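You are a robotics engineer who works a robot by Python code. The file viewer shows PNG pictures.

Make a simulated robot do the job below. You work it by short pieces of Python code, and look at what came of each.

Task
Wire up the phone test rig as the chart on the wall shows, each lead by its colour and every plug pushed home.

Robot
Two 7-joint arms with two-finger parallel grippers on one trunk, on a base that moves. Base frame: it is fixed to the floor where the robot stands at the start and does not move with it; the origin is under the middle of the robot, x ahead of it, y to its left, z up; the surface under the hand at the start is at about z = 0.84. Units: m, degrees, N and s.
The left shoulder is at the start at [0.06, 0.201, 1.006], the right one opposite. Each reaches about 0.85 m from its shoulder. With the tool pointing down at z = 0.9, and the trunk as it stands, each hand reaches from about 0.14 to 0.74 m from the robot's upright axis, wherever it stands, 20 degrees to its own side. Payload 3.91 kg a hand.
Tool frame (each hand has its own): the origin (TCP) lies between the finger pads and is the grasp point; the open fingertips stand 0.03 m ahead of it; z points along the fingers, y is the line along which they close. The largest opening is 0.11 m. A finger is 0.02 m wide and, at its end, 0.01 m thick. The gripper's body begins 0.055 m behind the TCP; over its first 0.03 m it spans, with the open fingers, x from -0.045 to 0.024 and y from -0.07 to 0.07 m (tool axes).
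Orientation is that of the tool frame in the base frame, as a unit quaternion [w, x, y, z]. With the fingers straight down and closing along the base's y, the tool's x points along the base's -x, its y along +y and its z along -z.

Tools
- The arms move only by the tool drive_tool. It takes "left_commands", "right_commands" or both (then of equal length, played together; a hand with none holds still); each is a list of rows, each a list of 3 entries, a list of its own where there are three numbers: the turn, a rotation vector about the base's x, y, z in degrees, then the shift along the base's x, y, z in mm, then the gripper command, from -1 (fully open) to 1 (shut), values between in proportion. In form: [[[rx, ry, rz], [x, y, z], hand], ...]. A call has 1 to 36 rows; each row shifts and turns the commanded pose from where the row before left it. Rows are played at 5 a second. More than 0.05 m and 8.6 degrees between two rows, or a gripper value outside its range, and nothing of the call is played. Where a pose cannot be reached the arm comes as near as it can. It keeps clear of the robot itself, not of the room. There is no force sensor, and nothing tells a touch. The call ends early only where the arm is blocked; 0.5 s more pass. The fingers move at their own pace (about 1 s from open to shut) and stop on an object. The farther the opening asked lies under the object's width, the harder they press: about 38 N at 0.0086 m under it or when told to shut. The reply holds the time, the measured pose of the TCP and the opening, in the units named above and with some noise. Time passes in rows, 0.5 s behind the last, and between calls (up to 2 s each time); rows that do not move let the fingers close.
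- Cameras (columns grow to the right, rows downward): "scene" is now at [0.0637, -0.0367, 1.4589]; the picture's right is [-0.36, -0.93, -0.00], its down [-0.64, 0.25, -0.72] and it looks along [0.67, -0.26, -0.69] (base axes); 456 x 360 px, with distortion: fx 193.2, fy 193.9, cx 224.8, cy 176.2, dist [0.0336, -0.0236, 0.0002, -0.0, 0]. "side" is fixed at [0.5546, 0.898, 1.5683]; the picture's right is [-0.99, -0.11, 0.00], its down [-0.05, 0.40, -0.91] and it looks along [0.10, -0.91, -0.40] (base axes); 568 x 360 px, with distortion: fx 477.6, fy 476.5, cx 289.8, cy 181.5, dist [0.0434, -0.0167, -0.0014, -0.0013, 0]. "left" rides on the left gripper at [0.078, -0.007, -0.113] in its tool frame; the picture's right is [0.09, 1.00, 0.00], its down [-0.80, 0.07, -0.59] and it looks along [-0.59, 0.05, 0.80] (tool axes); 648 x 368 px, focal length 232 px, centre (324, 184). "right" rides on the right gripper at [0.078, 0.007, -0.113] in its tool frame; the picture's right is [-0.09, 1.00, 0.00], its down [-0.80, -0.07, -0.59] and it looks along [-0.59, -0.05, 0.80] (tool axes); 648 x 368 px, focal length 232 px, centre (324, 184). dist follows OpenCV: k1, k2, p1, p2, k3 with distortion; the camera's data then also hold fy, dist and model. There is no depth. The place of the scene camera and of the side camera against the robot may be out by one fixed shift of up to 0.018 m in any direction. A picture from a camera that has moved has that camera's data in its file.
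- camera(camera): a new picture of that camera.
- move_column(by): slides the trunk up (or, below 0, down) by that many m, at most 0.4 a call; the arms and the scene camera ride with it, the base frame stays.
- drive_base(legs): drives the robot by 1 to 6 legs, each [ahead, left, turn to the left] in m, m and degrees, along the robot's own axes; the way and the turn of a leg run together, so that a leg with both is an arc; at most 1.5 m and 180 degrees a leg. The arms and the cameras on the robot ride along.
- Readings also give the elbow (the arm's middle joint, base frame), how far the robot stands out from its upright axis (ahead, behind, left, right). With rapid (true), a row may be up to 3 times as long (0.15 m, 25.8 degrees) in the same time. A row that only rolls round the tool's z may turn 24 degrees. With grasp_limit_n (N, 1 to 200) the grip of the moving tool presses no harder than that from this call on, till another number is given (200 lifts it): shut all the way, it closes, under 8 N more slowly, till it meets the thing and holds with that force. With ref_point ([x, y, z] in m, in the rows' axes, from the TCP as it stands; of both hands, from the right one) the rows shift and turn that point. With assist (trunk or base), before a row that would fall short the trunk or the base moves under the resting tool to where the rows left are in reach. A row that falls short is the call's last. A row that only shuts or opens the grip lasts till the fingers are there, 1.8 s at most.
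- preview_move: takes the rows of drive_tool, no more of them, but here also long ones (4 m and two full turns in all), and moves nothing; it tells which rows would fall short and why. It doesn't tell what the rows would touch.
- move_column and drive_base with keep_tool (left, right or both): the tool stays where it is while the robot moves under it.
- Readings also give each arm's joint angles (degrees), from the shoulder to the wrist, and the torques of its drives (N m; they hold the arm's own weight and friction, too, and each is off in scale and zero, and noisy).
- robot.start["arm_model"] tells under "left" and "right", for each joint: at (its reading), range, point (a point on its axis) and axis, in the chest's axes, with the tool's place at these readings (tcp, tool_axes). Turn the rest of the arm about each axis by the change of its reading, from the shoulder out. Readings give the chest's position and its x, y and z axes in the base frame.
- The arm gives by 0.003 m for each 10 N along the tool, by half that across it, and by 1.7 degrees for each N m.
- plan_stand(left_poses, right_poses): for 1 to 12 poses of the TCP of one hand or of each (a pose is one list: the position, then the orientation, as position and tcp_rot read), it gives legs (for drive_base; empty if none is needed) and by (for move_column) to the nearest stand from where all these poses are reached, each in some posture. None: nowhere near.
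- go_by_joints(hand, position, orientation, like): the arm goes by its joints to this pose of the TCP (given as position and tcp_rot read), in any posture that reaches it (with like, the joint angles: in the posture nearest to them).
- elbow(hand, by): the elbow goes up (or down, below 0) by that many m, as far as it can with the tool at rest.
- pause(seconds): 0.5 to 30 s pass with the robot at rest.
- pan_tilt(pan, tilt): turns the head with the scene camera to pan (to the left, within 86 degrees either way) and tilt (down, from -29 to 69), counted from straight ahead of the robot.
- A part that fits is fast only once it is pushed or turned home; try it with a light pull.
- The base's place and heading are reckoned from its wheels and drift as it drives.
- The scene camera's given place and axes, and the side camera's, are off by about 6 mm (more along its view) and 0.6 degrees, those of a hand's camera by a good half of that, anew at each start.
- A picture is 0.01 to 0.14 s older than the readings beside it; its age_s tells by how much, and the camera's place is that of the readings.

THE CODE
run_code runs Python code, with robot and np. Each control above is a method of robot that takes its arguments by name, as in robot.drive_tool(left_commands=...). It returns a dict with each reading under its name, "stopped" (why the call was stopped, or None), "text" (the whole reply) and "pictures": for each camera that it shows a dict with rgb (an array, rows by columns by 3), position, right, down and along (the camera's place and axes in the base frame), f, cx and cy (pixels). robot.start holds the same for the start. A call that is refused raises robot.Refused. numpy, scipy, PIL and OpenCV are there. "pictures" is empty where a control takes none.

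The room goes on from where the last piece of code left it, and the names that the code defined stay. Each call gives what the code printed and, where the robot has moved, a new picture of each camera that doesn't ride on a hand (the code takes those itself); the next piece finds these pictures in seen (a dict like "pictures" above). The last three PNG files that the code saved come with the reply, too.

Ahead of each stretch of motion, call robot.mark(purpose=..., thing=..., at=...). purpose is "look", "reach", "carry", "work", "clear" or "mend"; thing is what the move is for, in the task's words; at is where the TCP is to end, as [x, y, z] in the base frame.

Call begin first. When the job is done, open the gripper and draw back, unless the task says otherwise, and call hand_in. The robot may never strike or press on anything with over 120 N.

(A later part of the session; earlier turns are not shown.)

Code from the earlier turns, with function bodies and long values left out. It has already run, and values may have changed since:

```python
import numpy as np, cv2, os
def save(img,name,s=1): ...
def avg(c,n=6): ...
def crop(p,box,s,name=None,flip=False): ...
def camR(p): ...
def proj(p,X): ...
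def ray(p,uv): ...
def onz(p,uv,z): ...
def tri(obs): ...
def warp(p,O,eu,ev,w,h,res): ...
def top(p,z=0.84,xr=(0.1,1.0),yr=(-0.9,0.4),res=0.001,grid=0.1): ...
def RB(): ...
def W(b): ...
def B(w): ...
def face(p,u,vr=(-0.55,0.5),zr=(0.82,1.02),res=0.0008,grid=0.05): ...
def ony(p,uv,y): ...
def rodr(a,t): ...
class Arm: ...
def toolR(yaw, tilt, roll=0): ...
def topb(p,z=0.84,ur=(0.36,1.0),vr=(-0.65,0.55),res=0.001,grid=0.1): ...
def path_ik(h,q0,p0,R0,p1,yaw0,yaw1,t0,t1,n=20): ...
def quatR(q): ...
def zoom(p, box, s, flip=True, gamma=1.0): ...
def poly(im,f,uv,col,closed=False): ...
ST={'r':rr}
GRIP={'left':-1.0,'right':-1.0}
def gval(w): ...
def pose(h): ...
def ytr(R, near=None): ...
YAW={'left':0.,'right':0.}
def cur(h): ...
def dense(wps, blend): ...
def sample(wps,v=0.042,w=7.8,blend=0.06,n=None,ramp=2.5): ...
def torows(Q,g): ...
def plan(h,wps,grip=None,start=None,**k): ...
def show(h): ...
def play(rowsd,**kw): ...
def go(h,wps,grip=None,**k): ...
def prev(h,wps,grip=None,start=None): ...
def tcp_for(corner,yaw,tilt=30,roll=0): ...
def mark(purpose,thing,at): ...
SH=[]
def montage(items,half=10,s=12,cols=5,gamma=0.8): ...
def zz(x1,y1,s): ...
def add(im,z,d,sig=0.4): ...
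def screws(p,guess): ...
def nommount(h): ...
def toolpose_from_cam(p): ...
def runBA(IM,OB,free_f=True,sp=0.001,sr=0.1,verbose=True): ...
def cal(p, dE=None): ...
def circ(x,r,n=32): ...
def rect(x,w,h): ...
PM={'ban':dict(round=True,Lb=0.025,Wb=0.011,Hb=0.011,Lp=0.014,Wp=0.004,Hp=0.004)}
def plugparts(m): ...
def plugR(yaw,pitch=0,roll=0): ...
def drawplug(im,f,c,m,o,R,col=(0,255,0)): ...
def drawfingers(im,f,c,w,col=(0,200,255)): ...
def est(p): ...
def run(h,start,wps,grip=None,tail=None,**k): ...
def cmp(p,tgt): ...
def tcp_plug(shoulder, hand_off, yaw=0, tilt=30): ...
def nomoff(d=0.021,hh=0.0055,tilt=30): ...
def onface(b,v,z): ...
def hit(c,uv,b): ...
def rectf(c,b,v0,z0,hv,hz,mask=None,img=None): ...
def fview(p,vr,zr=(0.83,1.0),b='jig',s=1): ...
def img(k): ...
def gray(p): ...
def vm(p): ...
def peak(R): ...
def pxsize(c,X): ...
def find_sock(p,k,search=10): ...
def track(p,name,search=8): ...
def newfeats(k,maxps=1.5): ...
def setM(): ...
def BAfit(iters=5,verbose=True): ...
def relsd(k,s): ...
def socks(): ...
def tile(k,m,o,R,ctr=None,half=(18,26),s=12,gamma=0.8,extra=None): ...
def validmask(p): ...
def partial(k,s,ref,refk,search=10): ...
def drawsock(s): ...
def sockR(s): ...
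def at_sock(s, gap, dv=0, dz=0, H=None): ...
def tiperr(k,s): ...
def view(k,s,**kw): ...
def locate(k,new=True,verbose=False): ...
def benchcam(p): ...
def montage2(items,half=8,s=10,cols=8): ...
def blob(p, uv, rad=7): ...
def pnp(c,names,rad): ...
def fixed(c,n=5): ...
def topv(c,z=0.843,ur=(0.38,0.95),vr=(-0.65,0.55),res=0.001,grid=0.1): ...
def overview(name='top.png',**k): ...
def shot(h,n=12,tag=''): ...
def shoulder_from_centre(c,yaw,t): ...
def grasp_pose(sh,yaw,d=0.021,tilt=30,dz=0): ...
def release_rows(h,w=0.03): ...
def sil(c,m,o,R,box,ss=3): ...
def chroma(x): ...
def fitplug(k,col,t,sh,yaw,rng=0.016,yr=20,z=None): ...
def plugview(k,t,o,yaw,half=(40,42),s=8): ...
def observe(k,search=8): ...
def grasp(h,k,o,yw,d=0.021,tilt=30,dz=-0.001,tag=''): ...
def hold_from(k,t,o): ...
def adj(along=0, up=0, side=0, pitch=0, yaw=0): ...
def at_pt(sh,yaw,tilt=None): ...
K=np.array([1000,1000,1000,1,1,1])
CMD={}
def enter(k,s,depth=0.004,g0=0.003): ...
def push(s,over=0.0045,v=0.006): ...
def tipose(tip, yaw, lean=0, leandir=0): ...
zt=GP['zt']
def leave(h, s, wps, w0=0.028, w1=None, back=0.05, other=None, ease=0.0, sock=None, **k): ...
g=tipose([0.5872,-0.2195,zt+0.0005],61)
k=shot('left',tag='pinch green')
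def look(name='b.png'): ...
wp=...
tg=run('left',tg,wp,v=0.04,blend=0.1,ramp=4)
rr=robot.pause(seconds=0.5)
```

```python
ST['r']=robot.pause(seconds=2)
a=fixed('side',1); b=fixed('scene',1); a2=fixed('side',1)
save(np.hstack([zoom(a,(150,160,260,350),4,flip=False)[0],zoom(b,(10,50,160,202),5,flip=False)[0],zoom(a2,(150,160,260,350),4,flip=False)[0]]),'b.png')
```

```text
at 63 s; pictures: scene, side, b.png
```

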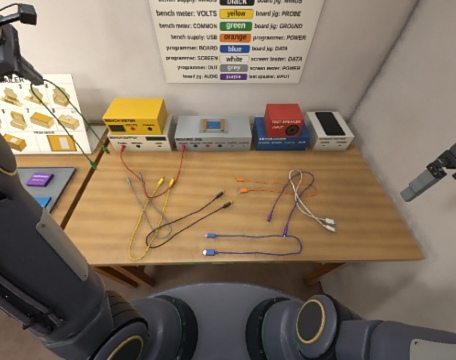

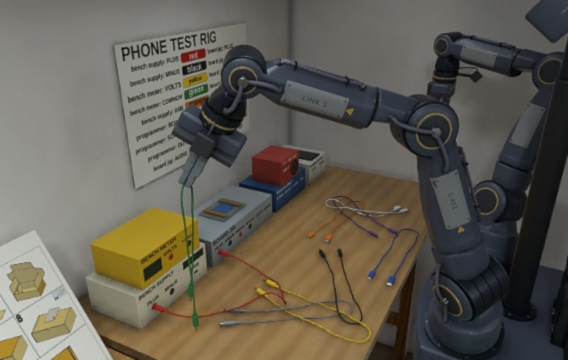

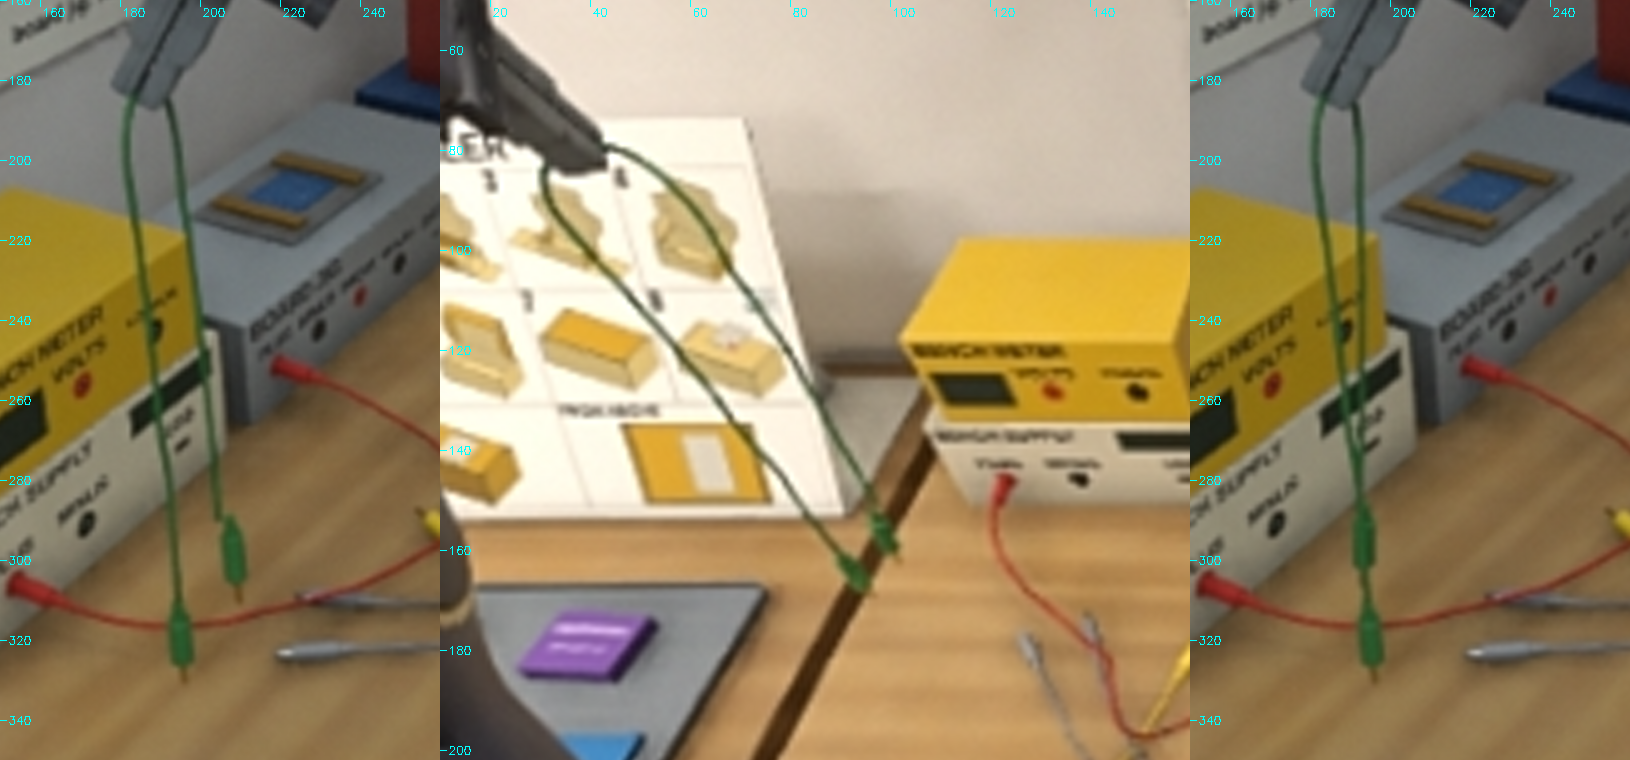

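```python
print(tri([(a,(196,330)),(b,(96,169))]),tri([(a,(200,310)),(b,(101.5,161.5))]))
wp=[tipose([0.735,0.44,zt+0.335],110,28,15),tipose([0.715,0.435,zt+0.285],110,24,15),tipose([0.63,0.42,zt+0.19],110,16,15),tipose([0.51,0.40,zt+0.08],110,5,15),tipose([0.475,0.395,zt+0.008],110)]
prev('left',wp,start=tg)
```

```text
(array([0.72564484, 0.45788588, 0.8924436 ]), [array([-0.2, -0.2]), array([-0. ,  0.1])]) (array([0.73603153, 0.42980191, 0.91969791]), [array([-0.5, -0.7]), array([-0. ,  0.5])])
every row is in reach
at 65 s; pictures: scene, side
```

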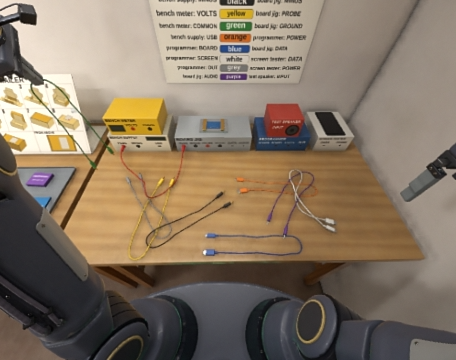

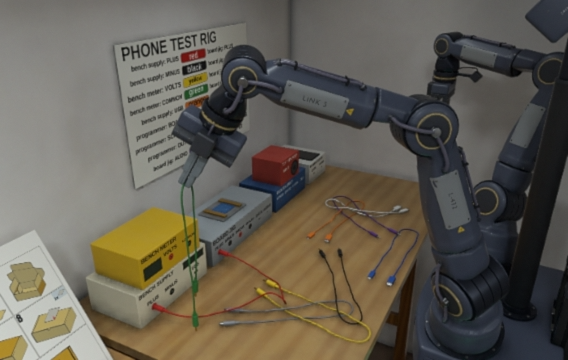

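```python
wp=[tipose([0.755,0.445,zt+0.335],110,29,15),tipose([0.72,0.44,zt+0.285],110,25,15),tipose([0.63,0.425,zt+0.22],110,18,15),tipose([0.53,0.41,zt+0.125],110,8,15),tipose([0.475,0.40,zt+0.045],110),tipose([0.468,0.40,zt+0.008],110)]
tg=run('left',tg,wp,v=0.03,blend=0.05,ramp=2.5); CMD['left']=tg
overview(vr=(-0.1,0.6)); crop(avg('side',3),(130,200,430,360),4,'b.png')
```

```text
left pos [0.4715 0.4003 0.8776] ytr [109.9   -0.24  -0.41] open 0.0019 q [-77.6, -12.0, -109.5, 124.4, -39.5, 46.7, 103.7] elbow [0.242 0.374 1.295] chest z 1.0082 t 72.2
  rows 19 reading move - commanded (mm,deg) [ 2.32 -0.1   0.38 -0.16 -0.12 -0.35]
at 72 s; pictures: scene, side, top.png, b.png
```

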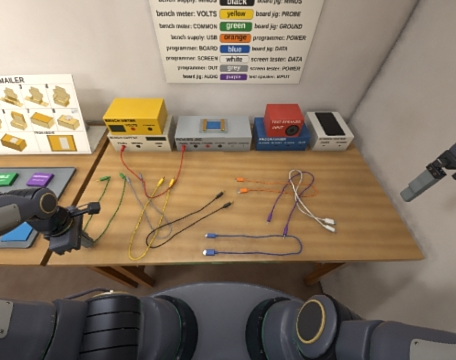

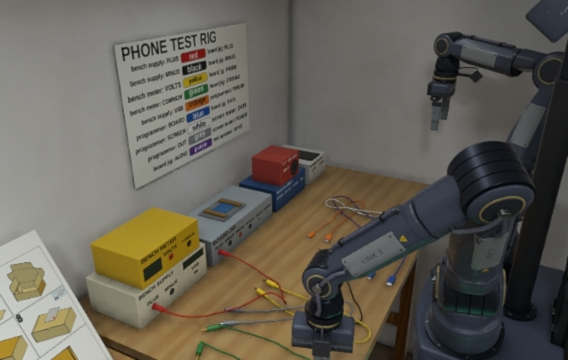

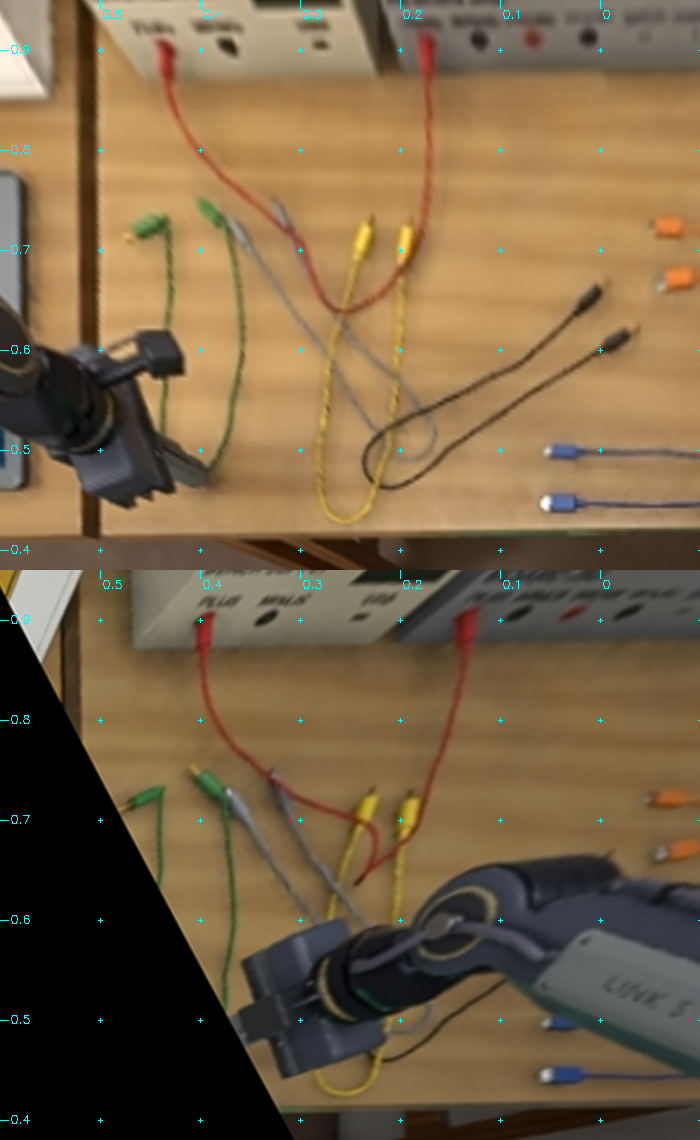

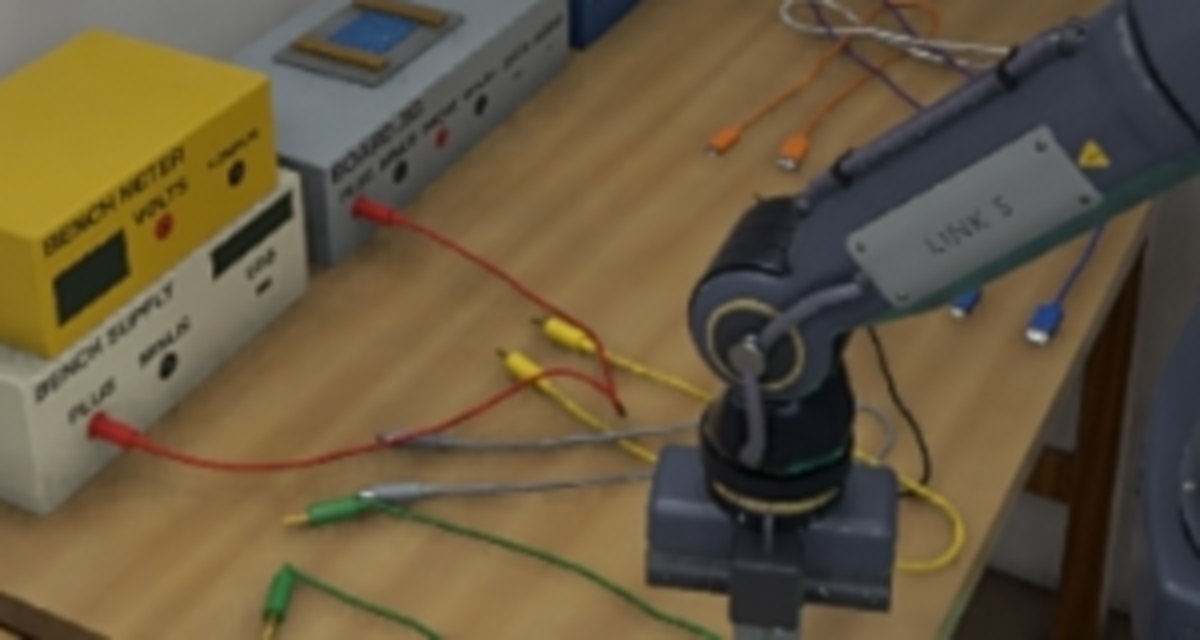

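```python
k=shot('right',20,'tangle 2')
kw=dict(z=zt+0.003,ur=(0.46,0.84),vr=(-0.46,-0.02),res=0.0006,grid=0.05)
save(np.hstack([topv(cal(SH[k]),**kw),topv(fixed('scene',10),**kw)]),'a.png')
save(zoom(SH[k],(330,70,500,215),7)[0],'b.png')
```

```text
shot 18 right tangle 2
at 72 s; pictures: a.png, b.png
```

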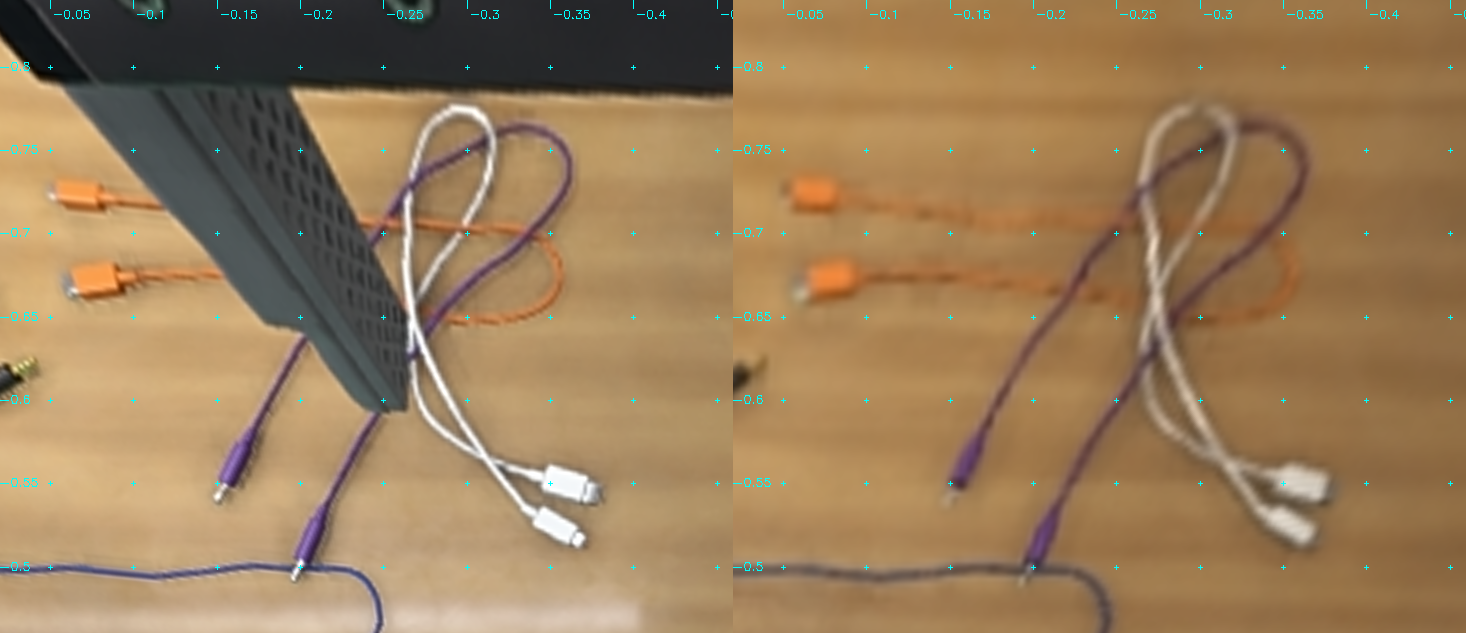

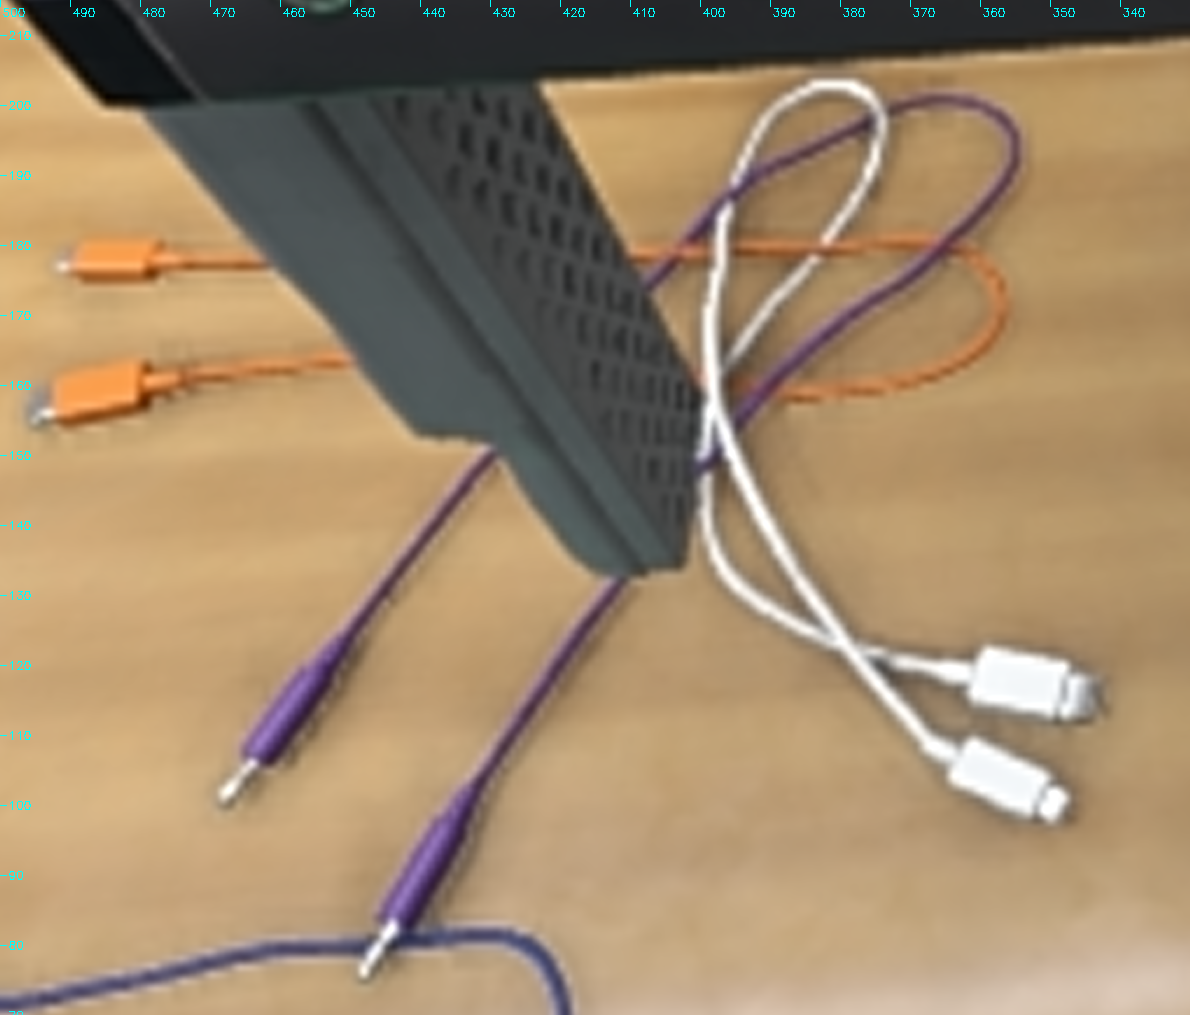

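```python
g=tipose([0.7745,-0.291,zt+0.0005],100)
wpw=[tipose([0.785,-0.30,zt+0.10],100,10,0),tipose([0.76,-0.31,zt+0.28],100,28,0),tipose([0.75,-0.33,zt+0.37],90,35,0),tipose([0.77,-0.44,zt+0.375],0,35,-15),tipose([0.80,-0.50,zt+0.35],-80,35,-20),tipose([0.68,-0.50,zt+0.25],-80,22,-20),tipose([0.53,-0.50,zt+0.10],-80,5,-20),tipose([0.465,-0.50,zt+0.008],-80)]
prev('right',[g+[-0.03,-0.01,0.1,-10,0,0],g]+wpw)
```

```text
every row is in reach
at 72 s; pictures: scene, side
```

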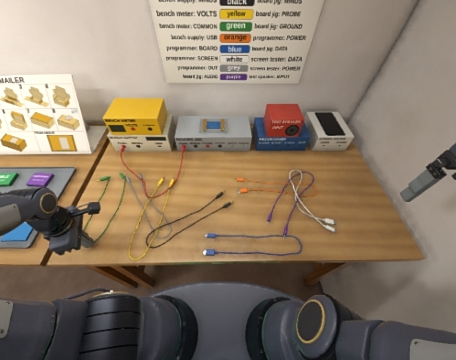

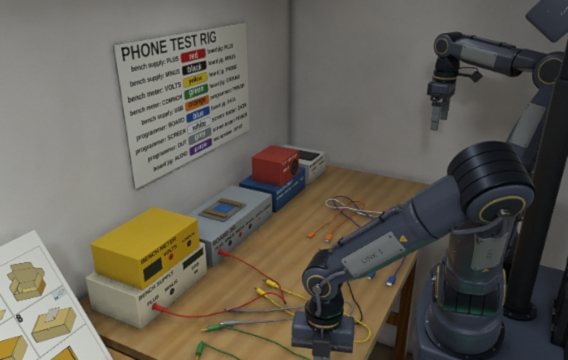

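```python
mark('reach','white lead',g)
QL,rl=plan('left',[CMD['left']+[0,0,0.08,0,0,0],np.r_[0.47,0.46,1.07,15,0,0]],gval(0.026),start=CMD['left'])
rl=[[[0,0,0],[0,0,0],gval(0.026)]]*3+rl
QR,rrw=plan('right',[g+[-0.03,-0.01,0.12,-10,0,0],g+[0,0,0.03,0,0,0]],gval(0.014),start=est(SH[k]))
play({'left':list(rl),'right':rrw}); YAW['left']=15; YAW['right']=100; CMD['left']=QL[-1]; CMD['right']=QR[-1]; show('left'); show('right')
k=shot('right',tag='hover white loop'); cmp(SH[k],CMD['right']); c=cal(SH[k])
save(zoom(c,(0,0,648,368),2)[0],'a.png')
save(topv(c,z=zt+0.003,ur=(0.68,0.82),vr=(-0.38,-0.22),res=0.0003,grid=0.02),'b.png'); print(est(SH[k]))
```

```text
left pos [0.4717 0.4599 1.0703] ytr [15.01 -0.22 -0.13] open 0.0257 q [-79.3, 14.6, -129.8, 96.5, -1.6, 77.6, -34.0] elbow [0.271 0.233 1.342] chest z 1.0077 t 77.0
right pos [ 0.7738 -0.2924  0.8997] ytr [100.     0.06   0.25] open 0.014 q [14.6, 46.3, 18.5, 67.3, -35.3, 71.3, -89.7] elbow [ 0.483 -0.345  1.204] chest z 1.0077 t 77.0
shot 19 right hover white loop
  cam-tgt [ 0.15 -2.18 -1.04 -0.06  0.18  0.29]  read-tgt [-0.71 -1.36 -0.05  0.    0.06  0.25]
[ 0.77422182 -0.2927741   0.89920372 99.9579706   0.14064959  0.28080063]
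at 77 s; pictures: scene, side, a.png, b.png
```

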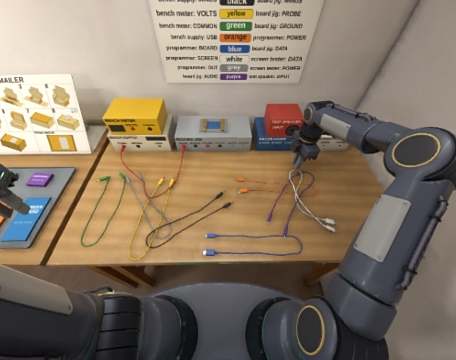

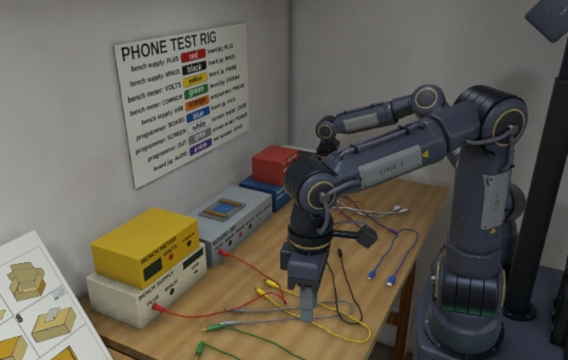

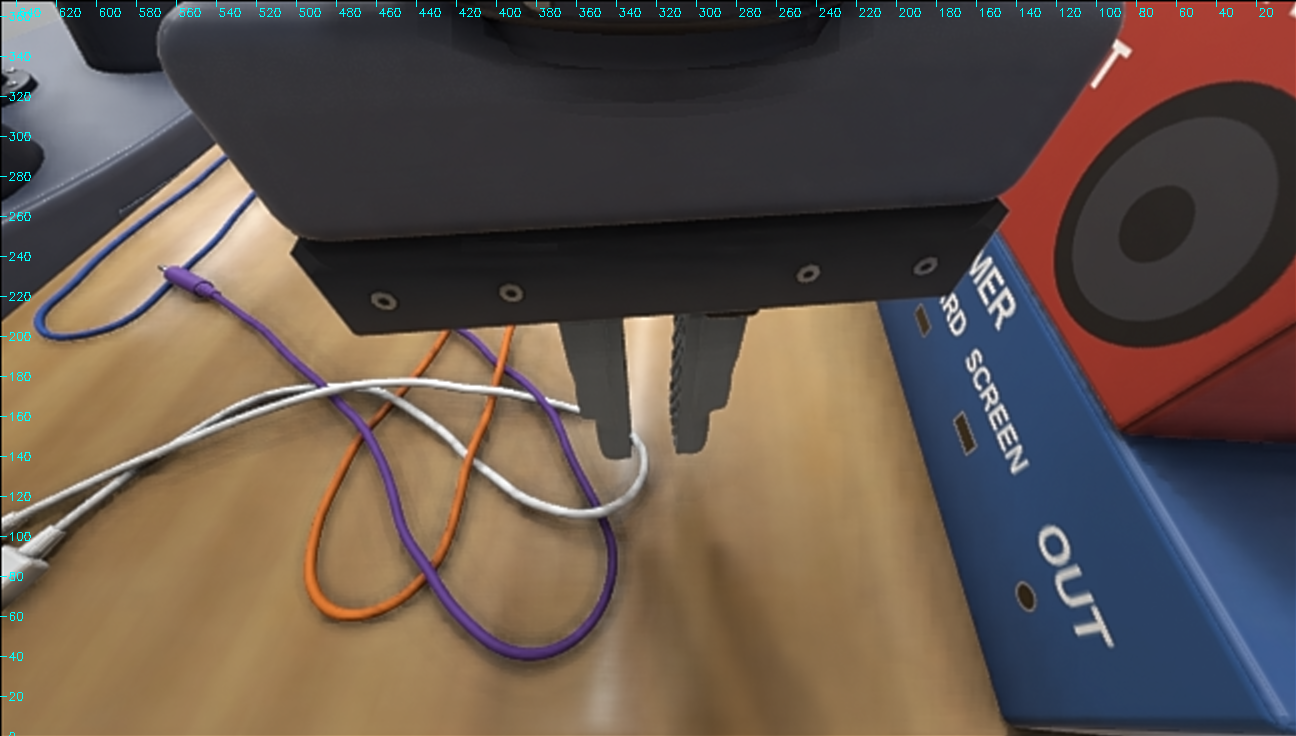

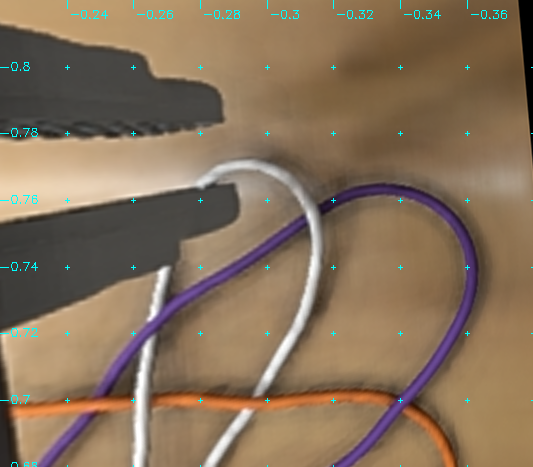

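```python
locate(k,verbose=True); c=cal(SH[k]); print(est(SH[k]))
ap=onz(c,(326.8,137),zt+0.003); print('apex',ap)
g=tipose([ap[0]+0.002,ap[1]+0.004,zt+0.0005],107)
tg=run('right',est(SH[k]),[g],tail=[GRIP['right'],1.0],v=0.015,ramp=1.5)
k=shot('right',tag='pinch white'); cmp(SH[k],tg); locate(k); print('true-tgt',np.round((est(SH[k])-tg)*K,2)); save(zoom(SH[k],(270,90,400,190),6,gamma=0.8)[0],'a.png')
if 0.0005<ST['r']['right_opening']<0.004:
    mark('work','white lead',wpw[1])
    tg=run('right',tg,[tipose([0.78,-0.29,zt+0.08],105,8,0),tipose([0.765,-0.29,zt+0.22],102,22,0)],v=0.03)
    look()
```

```text
left rot [ 0.09 -0.46  0.35] t [ 4.4 -2.3 -1.6] f 232.6
right rot [ 0.1  -0.44 -0.23] t [ 2.8 -0.4 -3.7] f 232.6
zt 0.8389 {'supply': (np.float64(0.8765), np.float64(0.89)), 'meter': (np.float64(0.8762), np.float64(0.8)), 'jig': (np.float64(0.8818), np.float64(0.83)), 'prog': (np.float64(0.8849), np.float64(0.9)), 'spk': (np.float64(0.883), np.float64(0.83)), 'test': (np.float64(0.8825), np.float64(1.16))}
n 458 rms 0.027 big []
  located 19 (2, 0) new 11 rms 0.00 dE [ 1.05  1.3   1.56  0.   -0.04  0.03]
[ 0.77570345 -0.29188759  0.90026437 99.97271538  0.17148607  0.25914605]
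apex [ 0.77163771 -0.29067641  0.84224633]
right pos [ 0.7692 -0.2866  0.8719] ytr [107.39   0.08  -0.08] open 0.0023 q [15.7, 47.9, 19.0, 70.3, -37.3, 67.2, -94.9] elbow [ 0.489 -0.35   1.194] chest z 1.0077 t 78.8
  rows 6 reading move - commanded (mm,deg) [-2.52  0.52  2.72  0.36  0.2  -0.07]
shot 20 right pinch white
  cam-tgt [-2.26 -1.45  2.49  0.32 -0.06 -0.16]  read-tgt [-4.43  0.04  2.15  0.39  0.08 -0.08]
  located 20 (3, 15) new 13 rms 0.01 dE [-0.25  1.27  0.37 -0.02 -0.02  0.07]
true-tgt [-2.51 -0.18  2.87  0.38 -0.08 -0.18]
right pos [ 0.7511 -0.2913  1.0846] ytr [103.13  -4.91 -21.62] open 0.0017 q [16.2, 21.6, 26.0, 77.0, -33.4, 65.3, -91.0] elbow [ 0.367 -0.348  1.29 ] chest z 1.0081 t 81.2
  rows 10 reading move - commanded (mm,deg) [ 1.74 -1.35 -4.62 -0.18 -0.19 -0.04]
at 83 s; pictures: scene, side, a.png, b.png
```

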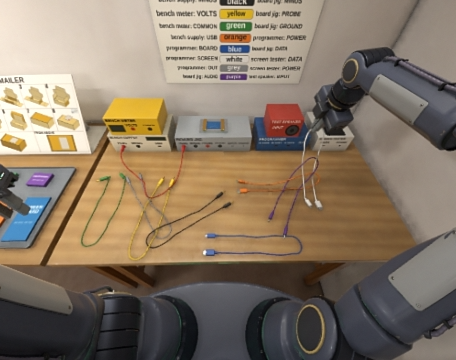

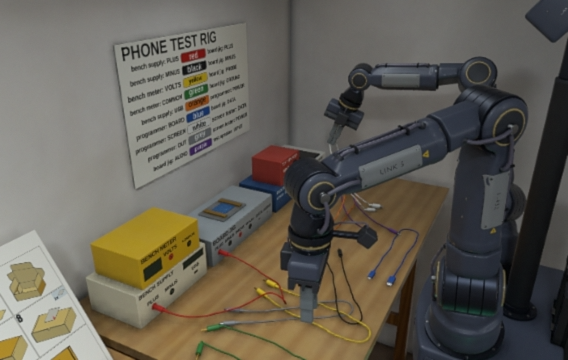

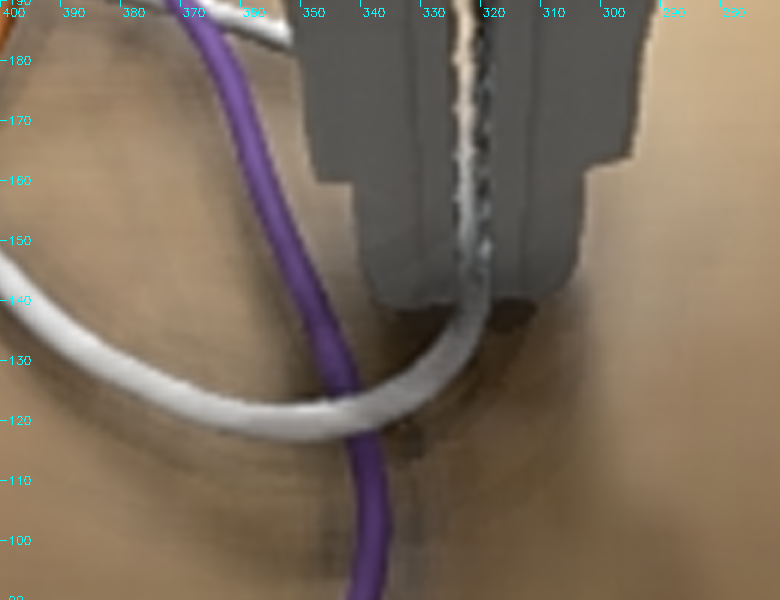

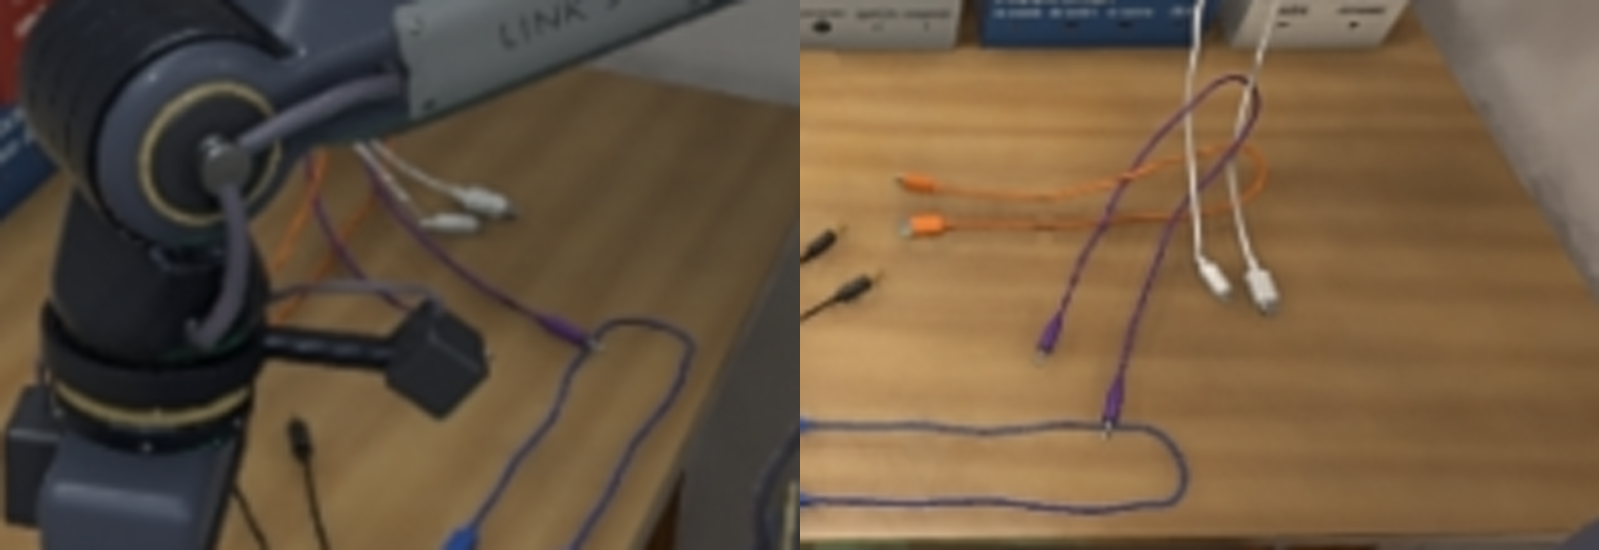

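```python
tg=run('right',tg,[tipose([0.755,-0.29,zt+0.32],100,32,0),tipose([0.75,-0.30,zt+0.40],100,37,0)],v=0.03)
a=crop(avg('side',1),(290,70,450,270),4); b=crop(avg('scene',1),(215,60,395,260),4); save(np.hstack([a,b]),'b.png')
```

```text
right pos [ 0.7297 -0.3003  1.2618] ytr [102.71  -7.73 -36.4 ] open 0.0017 q [12.2, 11.9, 28.7, 62.3, -30.9, 74.0, -93.9] elbow [ 0.317 -0.331  1.311] chest z 1.0081 t 84.8
  rows 9 reading move - commanded (mm,deg) [ 0.4   1.05  1.06  0.04 -0.17  0.06]
at 85 s; pictures: scene, side, b.png
```

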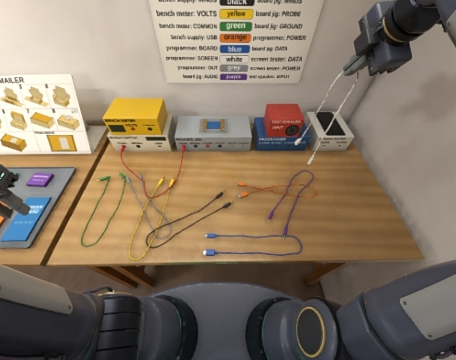

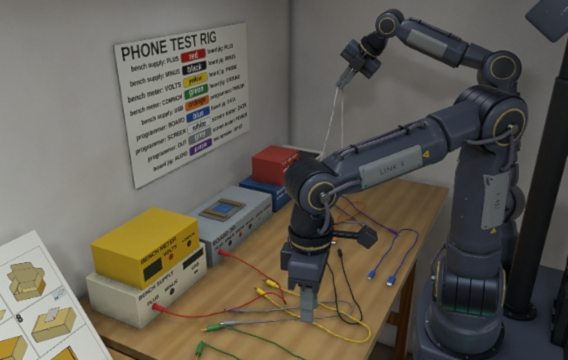

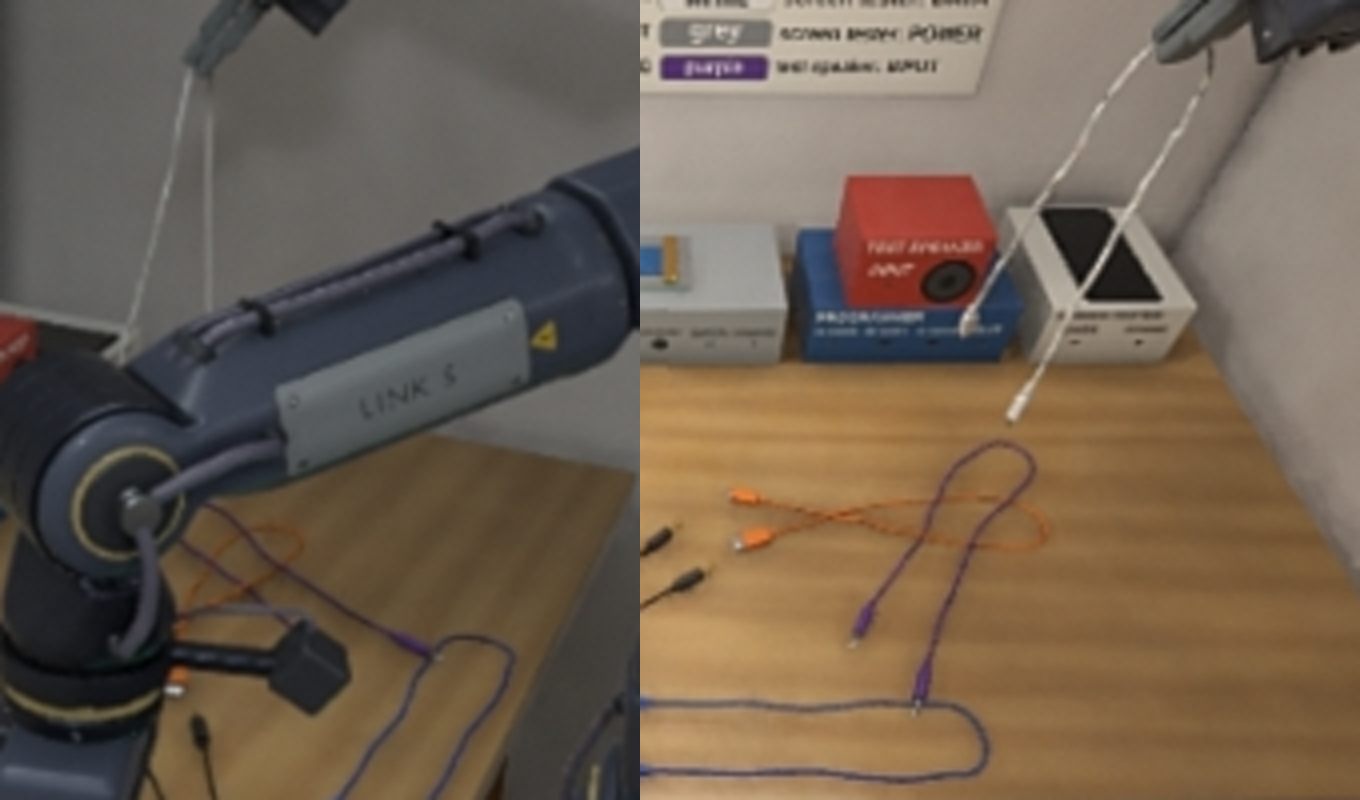

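```python
mark('carry','white lead',wpw[-1])
wp=[tipose([0.76,-0.42,zt+0.39],10,36,-15),tipose([0.79,-0.49,zt+0.375],-70,35,-20),tipose([0.805,-0.495,zt+0.335],-80,33,-20)]
tg=run('right',tg,wp,v=0.03,blend=0.05,ramp=4)
ST['r']=robot.pause(seconds=1.5)
a=fixed('side',1); b=fixed('scene',1); save(np.hstack([zoom(a,(290,50,450,250),4,flip=False)[0],zoom(b,(270,30,456,230),4,flip=False)[0]]),'b.png')
```

```text
right pos [ 0.7887 -0.4899  1.1972] ytr [-75.49  17.92  27.85] open 0.0017 q [15.6, 29.1, 5.9, 37.1, -24.1, 75.7, 59.9] elbow [ 0.405 -0.347  1.27 ] chest z 1.0087 t 91.4
  rows 30 reading move - commanded (mm,deg) [ 1.39 -0.26 -0.8  -0.29  0.21 -0.24]
at 93 s; pictures: scene, side, b.png
```

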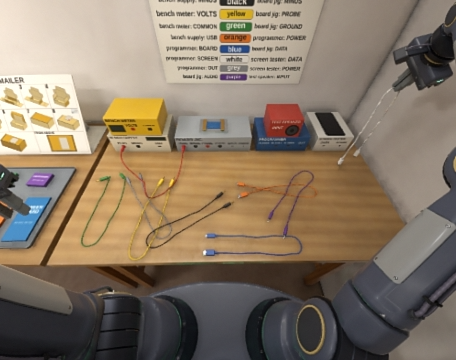

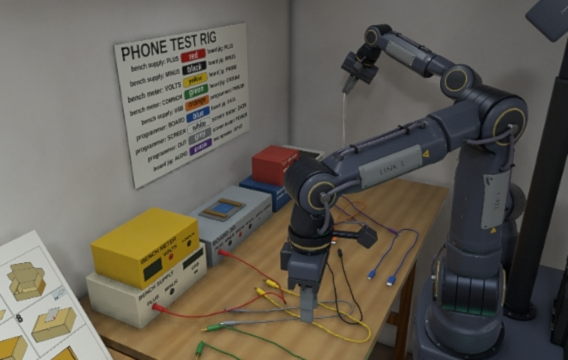

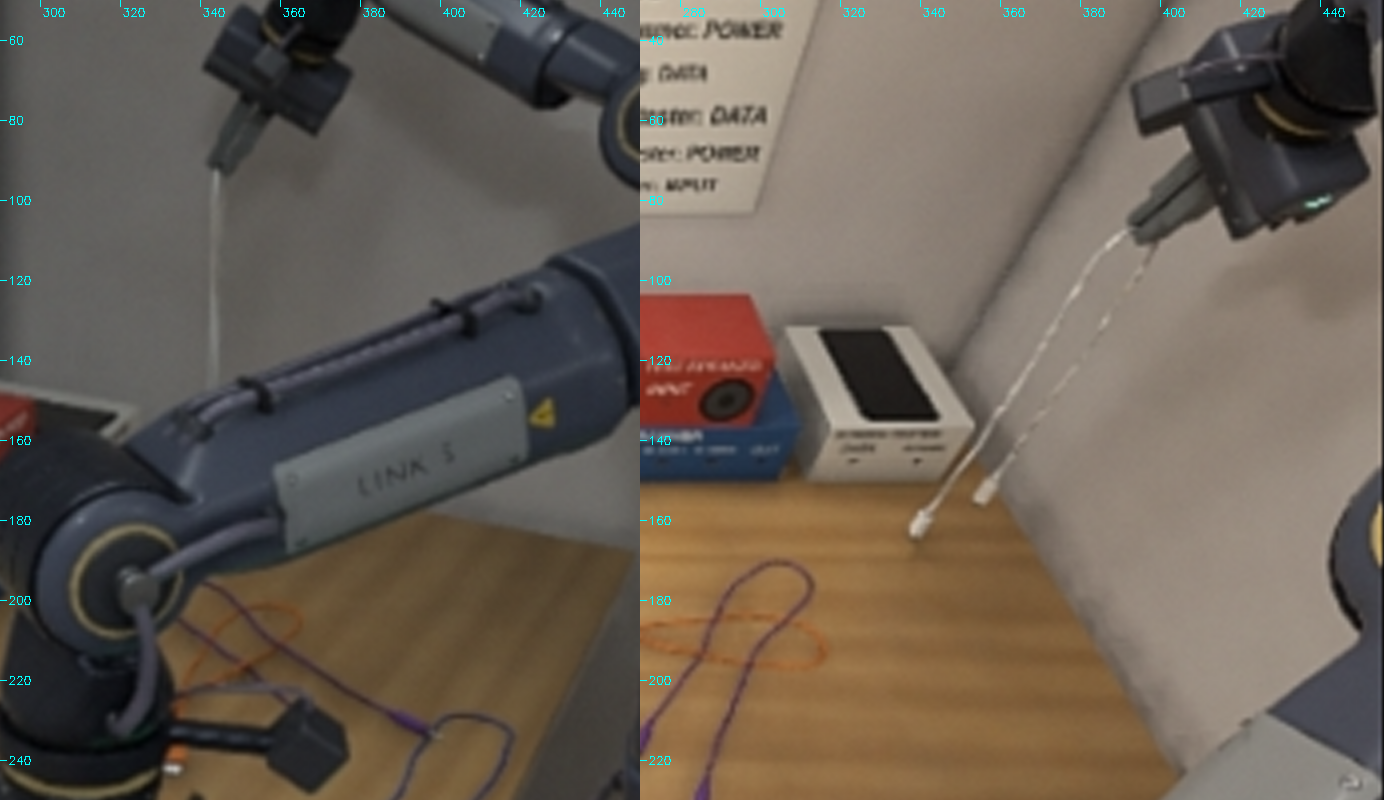

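```python
wp=[tipose([0.785,-0.49,zt+0.295],-80,30,-20),tipose([0.69,-0.485,zt+0.245],-80,22,-20),tipose([0.57,-0.48,zt+0.17],-80,12,-20),tipose([0.485,-0.475,zt+0.07],-80,2,-20),tipose([0.462,-0.475,zt+0.01],-80)]
tg=run('right',tg,wp,v=0.03,blend=0.05,ramp=2.5); CMD['right']=tg
save(topv(fixed('scene'),vr=(-0.65,0.1),res=0.0007),'top.png'); k=shot('right',tag='laid white'); save(zoom(SH[k],(0,0,648,368),2)[0],'a.png')
```

```text
right pos [ 0.4626 -0.4738  0.877 ] ytr [-79.92  -0.28  -0.52] open 0.0017 q [37.0, 9.3, -9.8, 114.3, -18.1, 43.5, 44.4] elbow [ 0.291 -0.35   1.307] chest z 1.0087 t 98.3
  rows 19 reading move - commanded (mm,deg) [ 1.72  1.82 -0.54 -0.02 -0.4  -0.19]
shot 21 right laid white
at 98 s; pictures: scene, side, top.png, a.png
```

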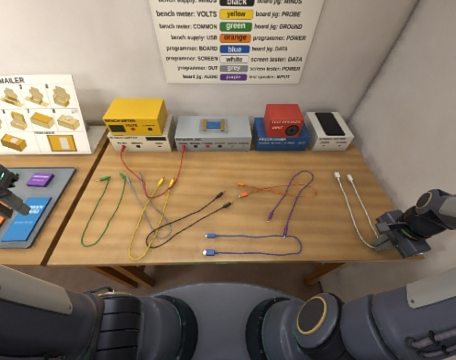

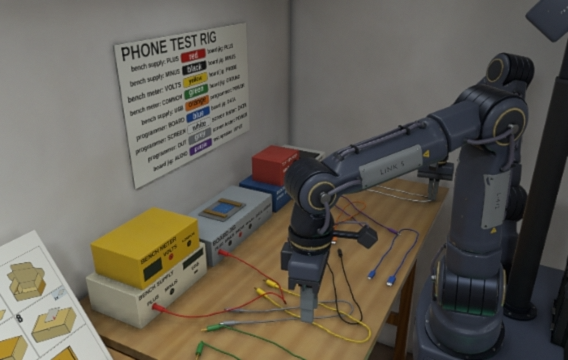

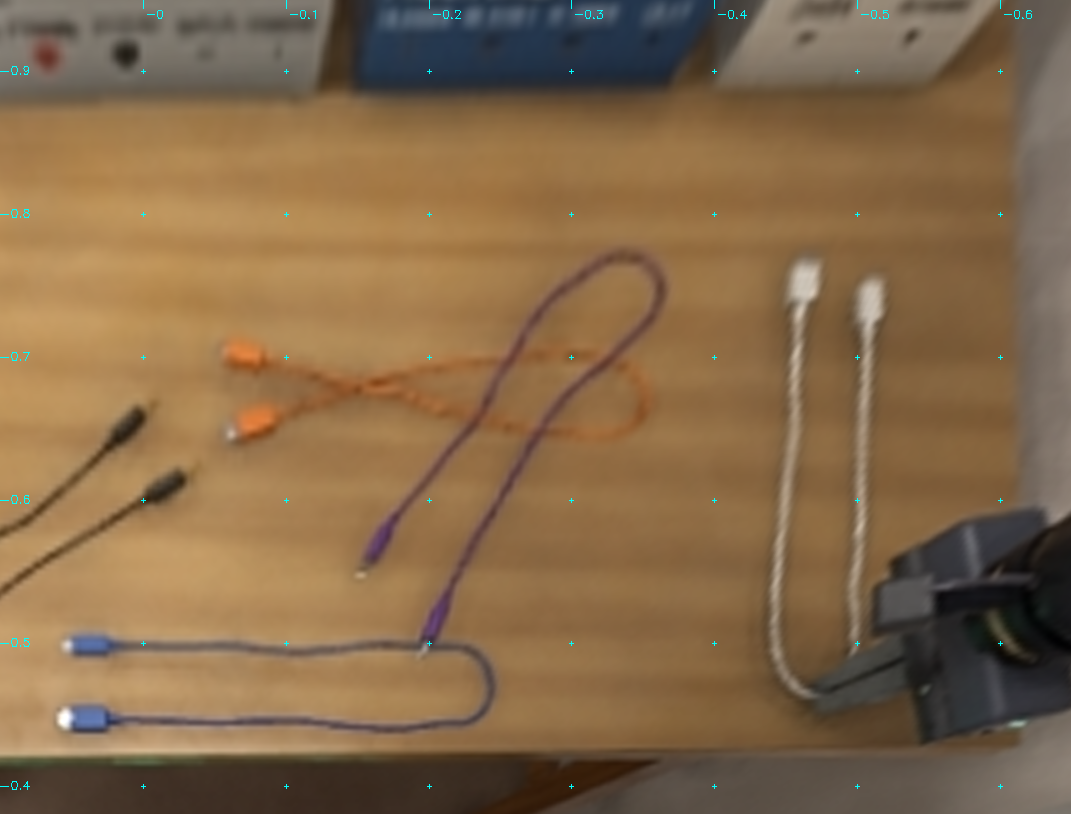

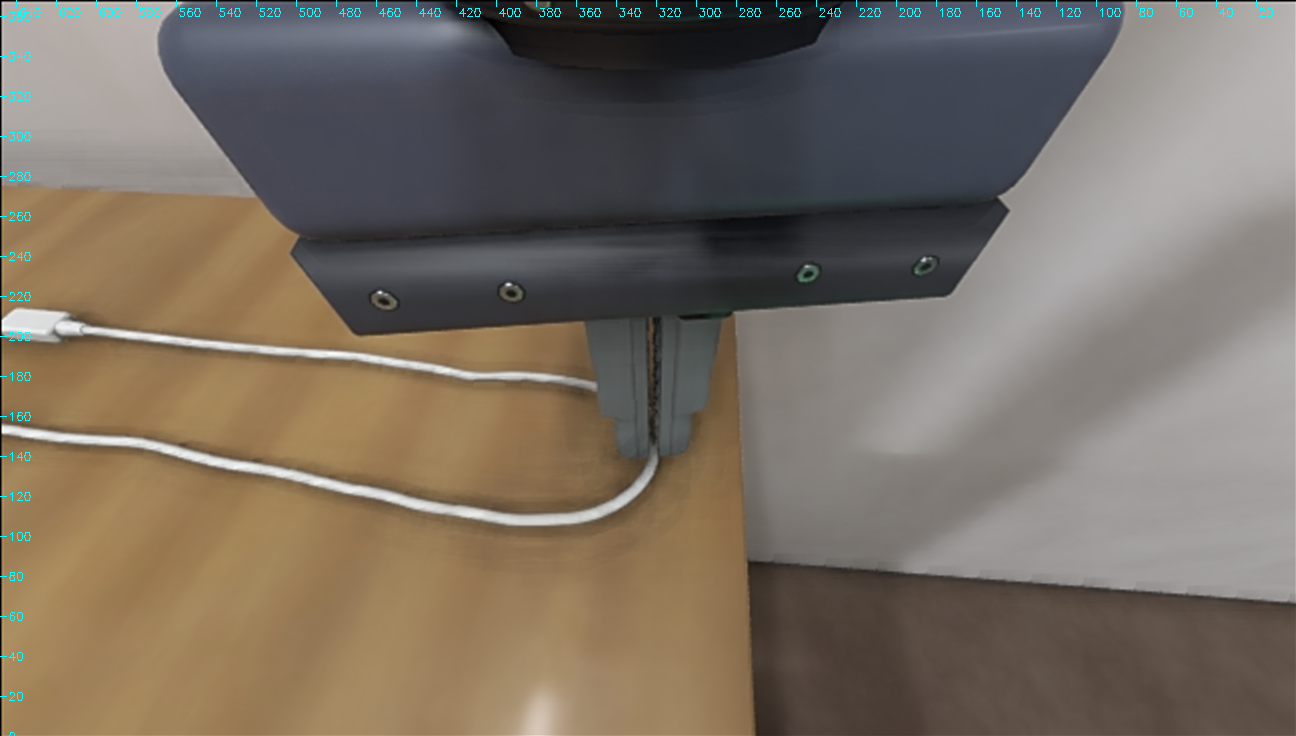

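```python
PM['A']=dict(round=False,Lb=0.025,Wb=0.016,Hb=0.008,Lp=0.009,Wp=0.012,Hp=0.0045,Lr=0.01,Wr=0.006)
PM['C']=dict(round=False,Lb=0.024,Wb=0.012,Hb=0.0065,Lp=0.0065,Wp=0.0083,Hp=0.0025,Lr=0.01,Wr=0.0055)
sh=shoulder_from_centre((0.752,-0.463),-3,'A'); g=grasp_pose(sh,-3); hv=g+[0,0,0.035,0,0,0]
mark('reach','white lead',g)
tg=leave('right',CMD['right'],[np.r_[0.60,-0.465,0.96,-35,18,0],hv+[-0.02,0,0.025,0,0,0],hv],w0=0.022,w1=0.034,back=0.06)
k=shot('right',tag='hover whA'); cmp(SH[k],tg); locate(k,verbose=True)
o,yw=fitplug(k,'white','A',sh,-3)
save(zoom(SH[k],(0,0,648,368),2)[0],'a.png'); save(plugview(k,'A',o,yw),'b.png')
```

```text
right pos [ 0.7342 -0.4591  0.9035] ytr [-3.03 29.72 -0.39] open 0.0341 q [38.0, 29.0, 14.2, 89.4, -21.7, 27.5, -14.8] elbow [ 0.375 -0.401  1.248] chest z 1.0083 t 102.4
shot 22 right hover whA
  cam-tgt [-2.99  0.49 -3.07 -0.04 -0.22 -0.31]  read-tgt [-2.38  3.13 -1.16 -0.03 -0.28 -0.39]
left rot [ 0.08 -0.45  0.34] t [ 4.4 -2.3 -1.7] f 232.6
right rot [ 0.02 -0.38 -0.16] t [ 2.6 -0.3 -3.7] f 232.0
zt 0.8386 {'supply': (np.float64(0.8765), np.float64(0.88)), 'meter': (np.float64(0.8763), np.float64(0.8)), 'jig': (np.float64(0.8818), np.float64(0.82)), 'prog': (np.float64(0.8857), np.float64(0.87)), 'spk': (np.float64(0.8854), np.float64(0.81)), 'test': (np.float64(0.8826), np.float64(1.15))}
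n 529 rms 0.027 big [((11, 'whA'), [1.3, -0.2])]
  located 22 (3, 26) new 11 rms 0.02 dE [-0.48  1.74  0.38 -0.12 -0.   -0.05]
  plug shoulder [ 0.7609 -0.4596  0.8426] yaw -4.8 cost 333
at 102 s; pictures: scene, side, a.png, b.png
```

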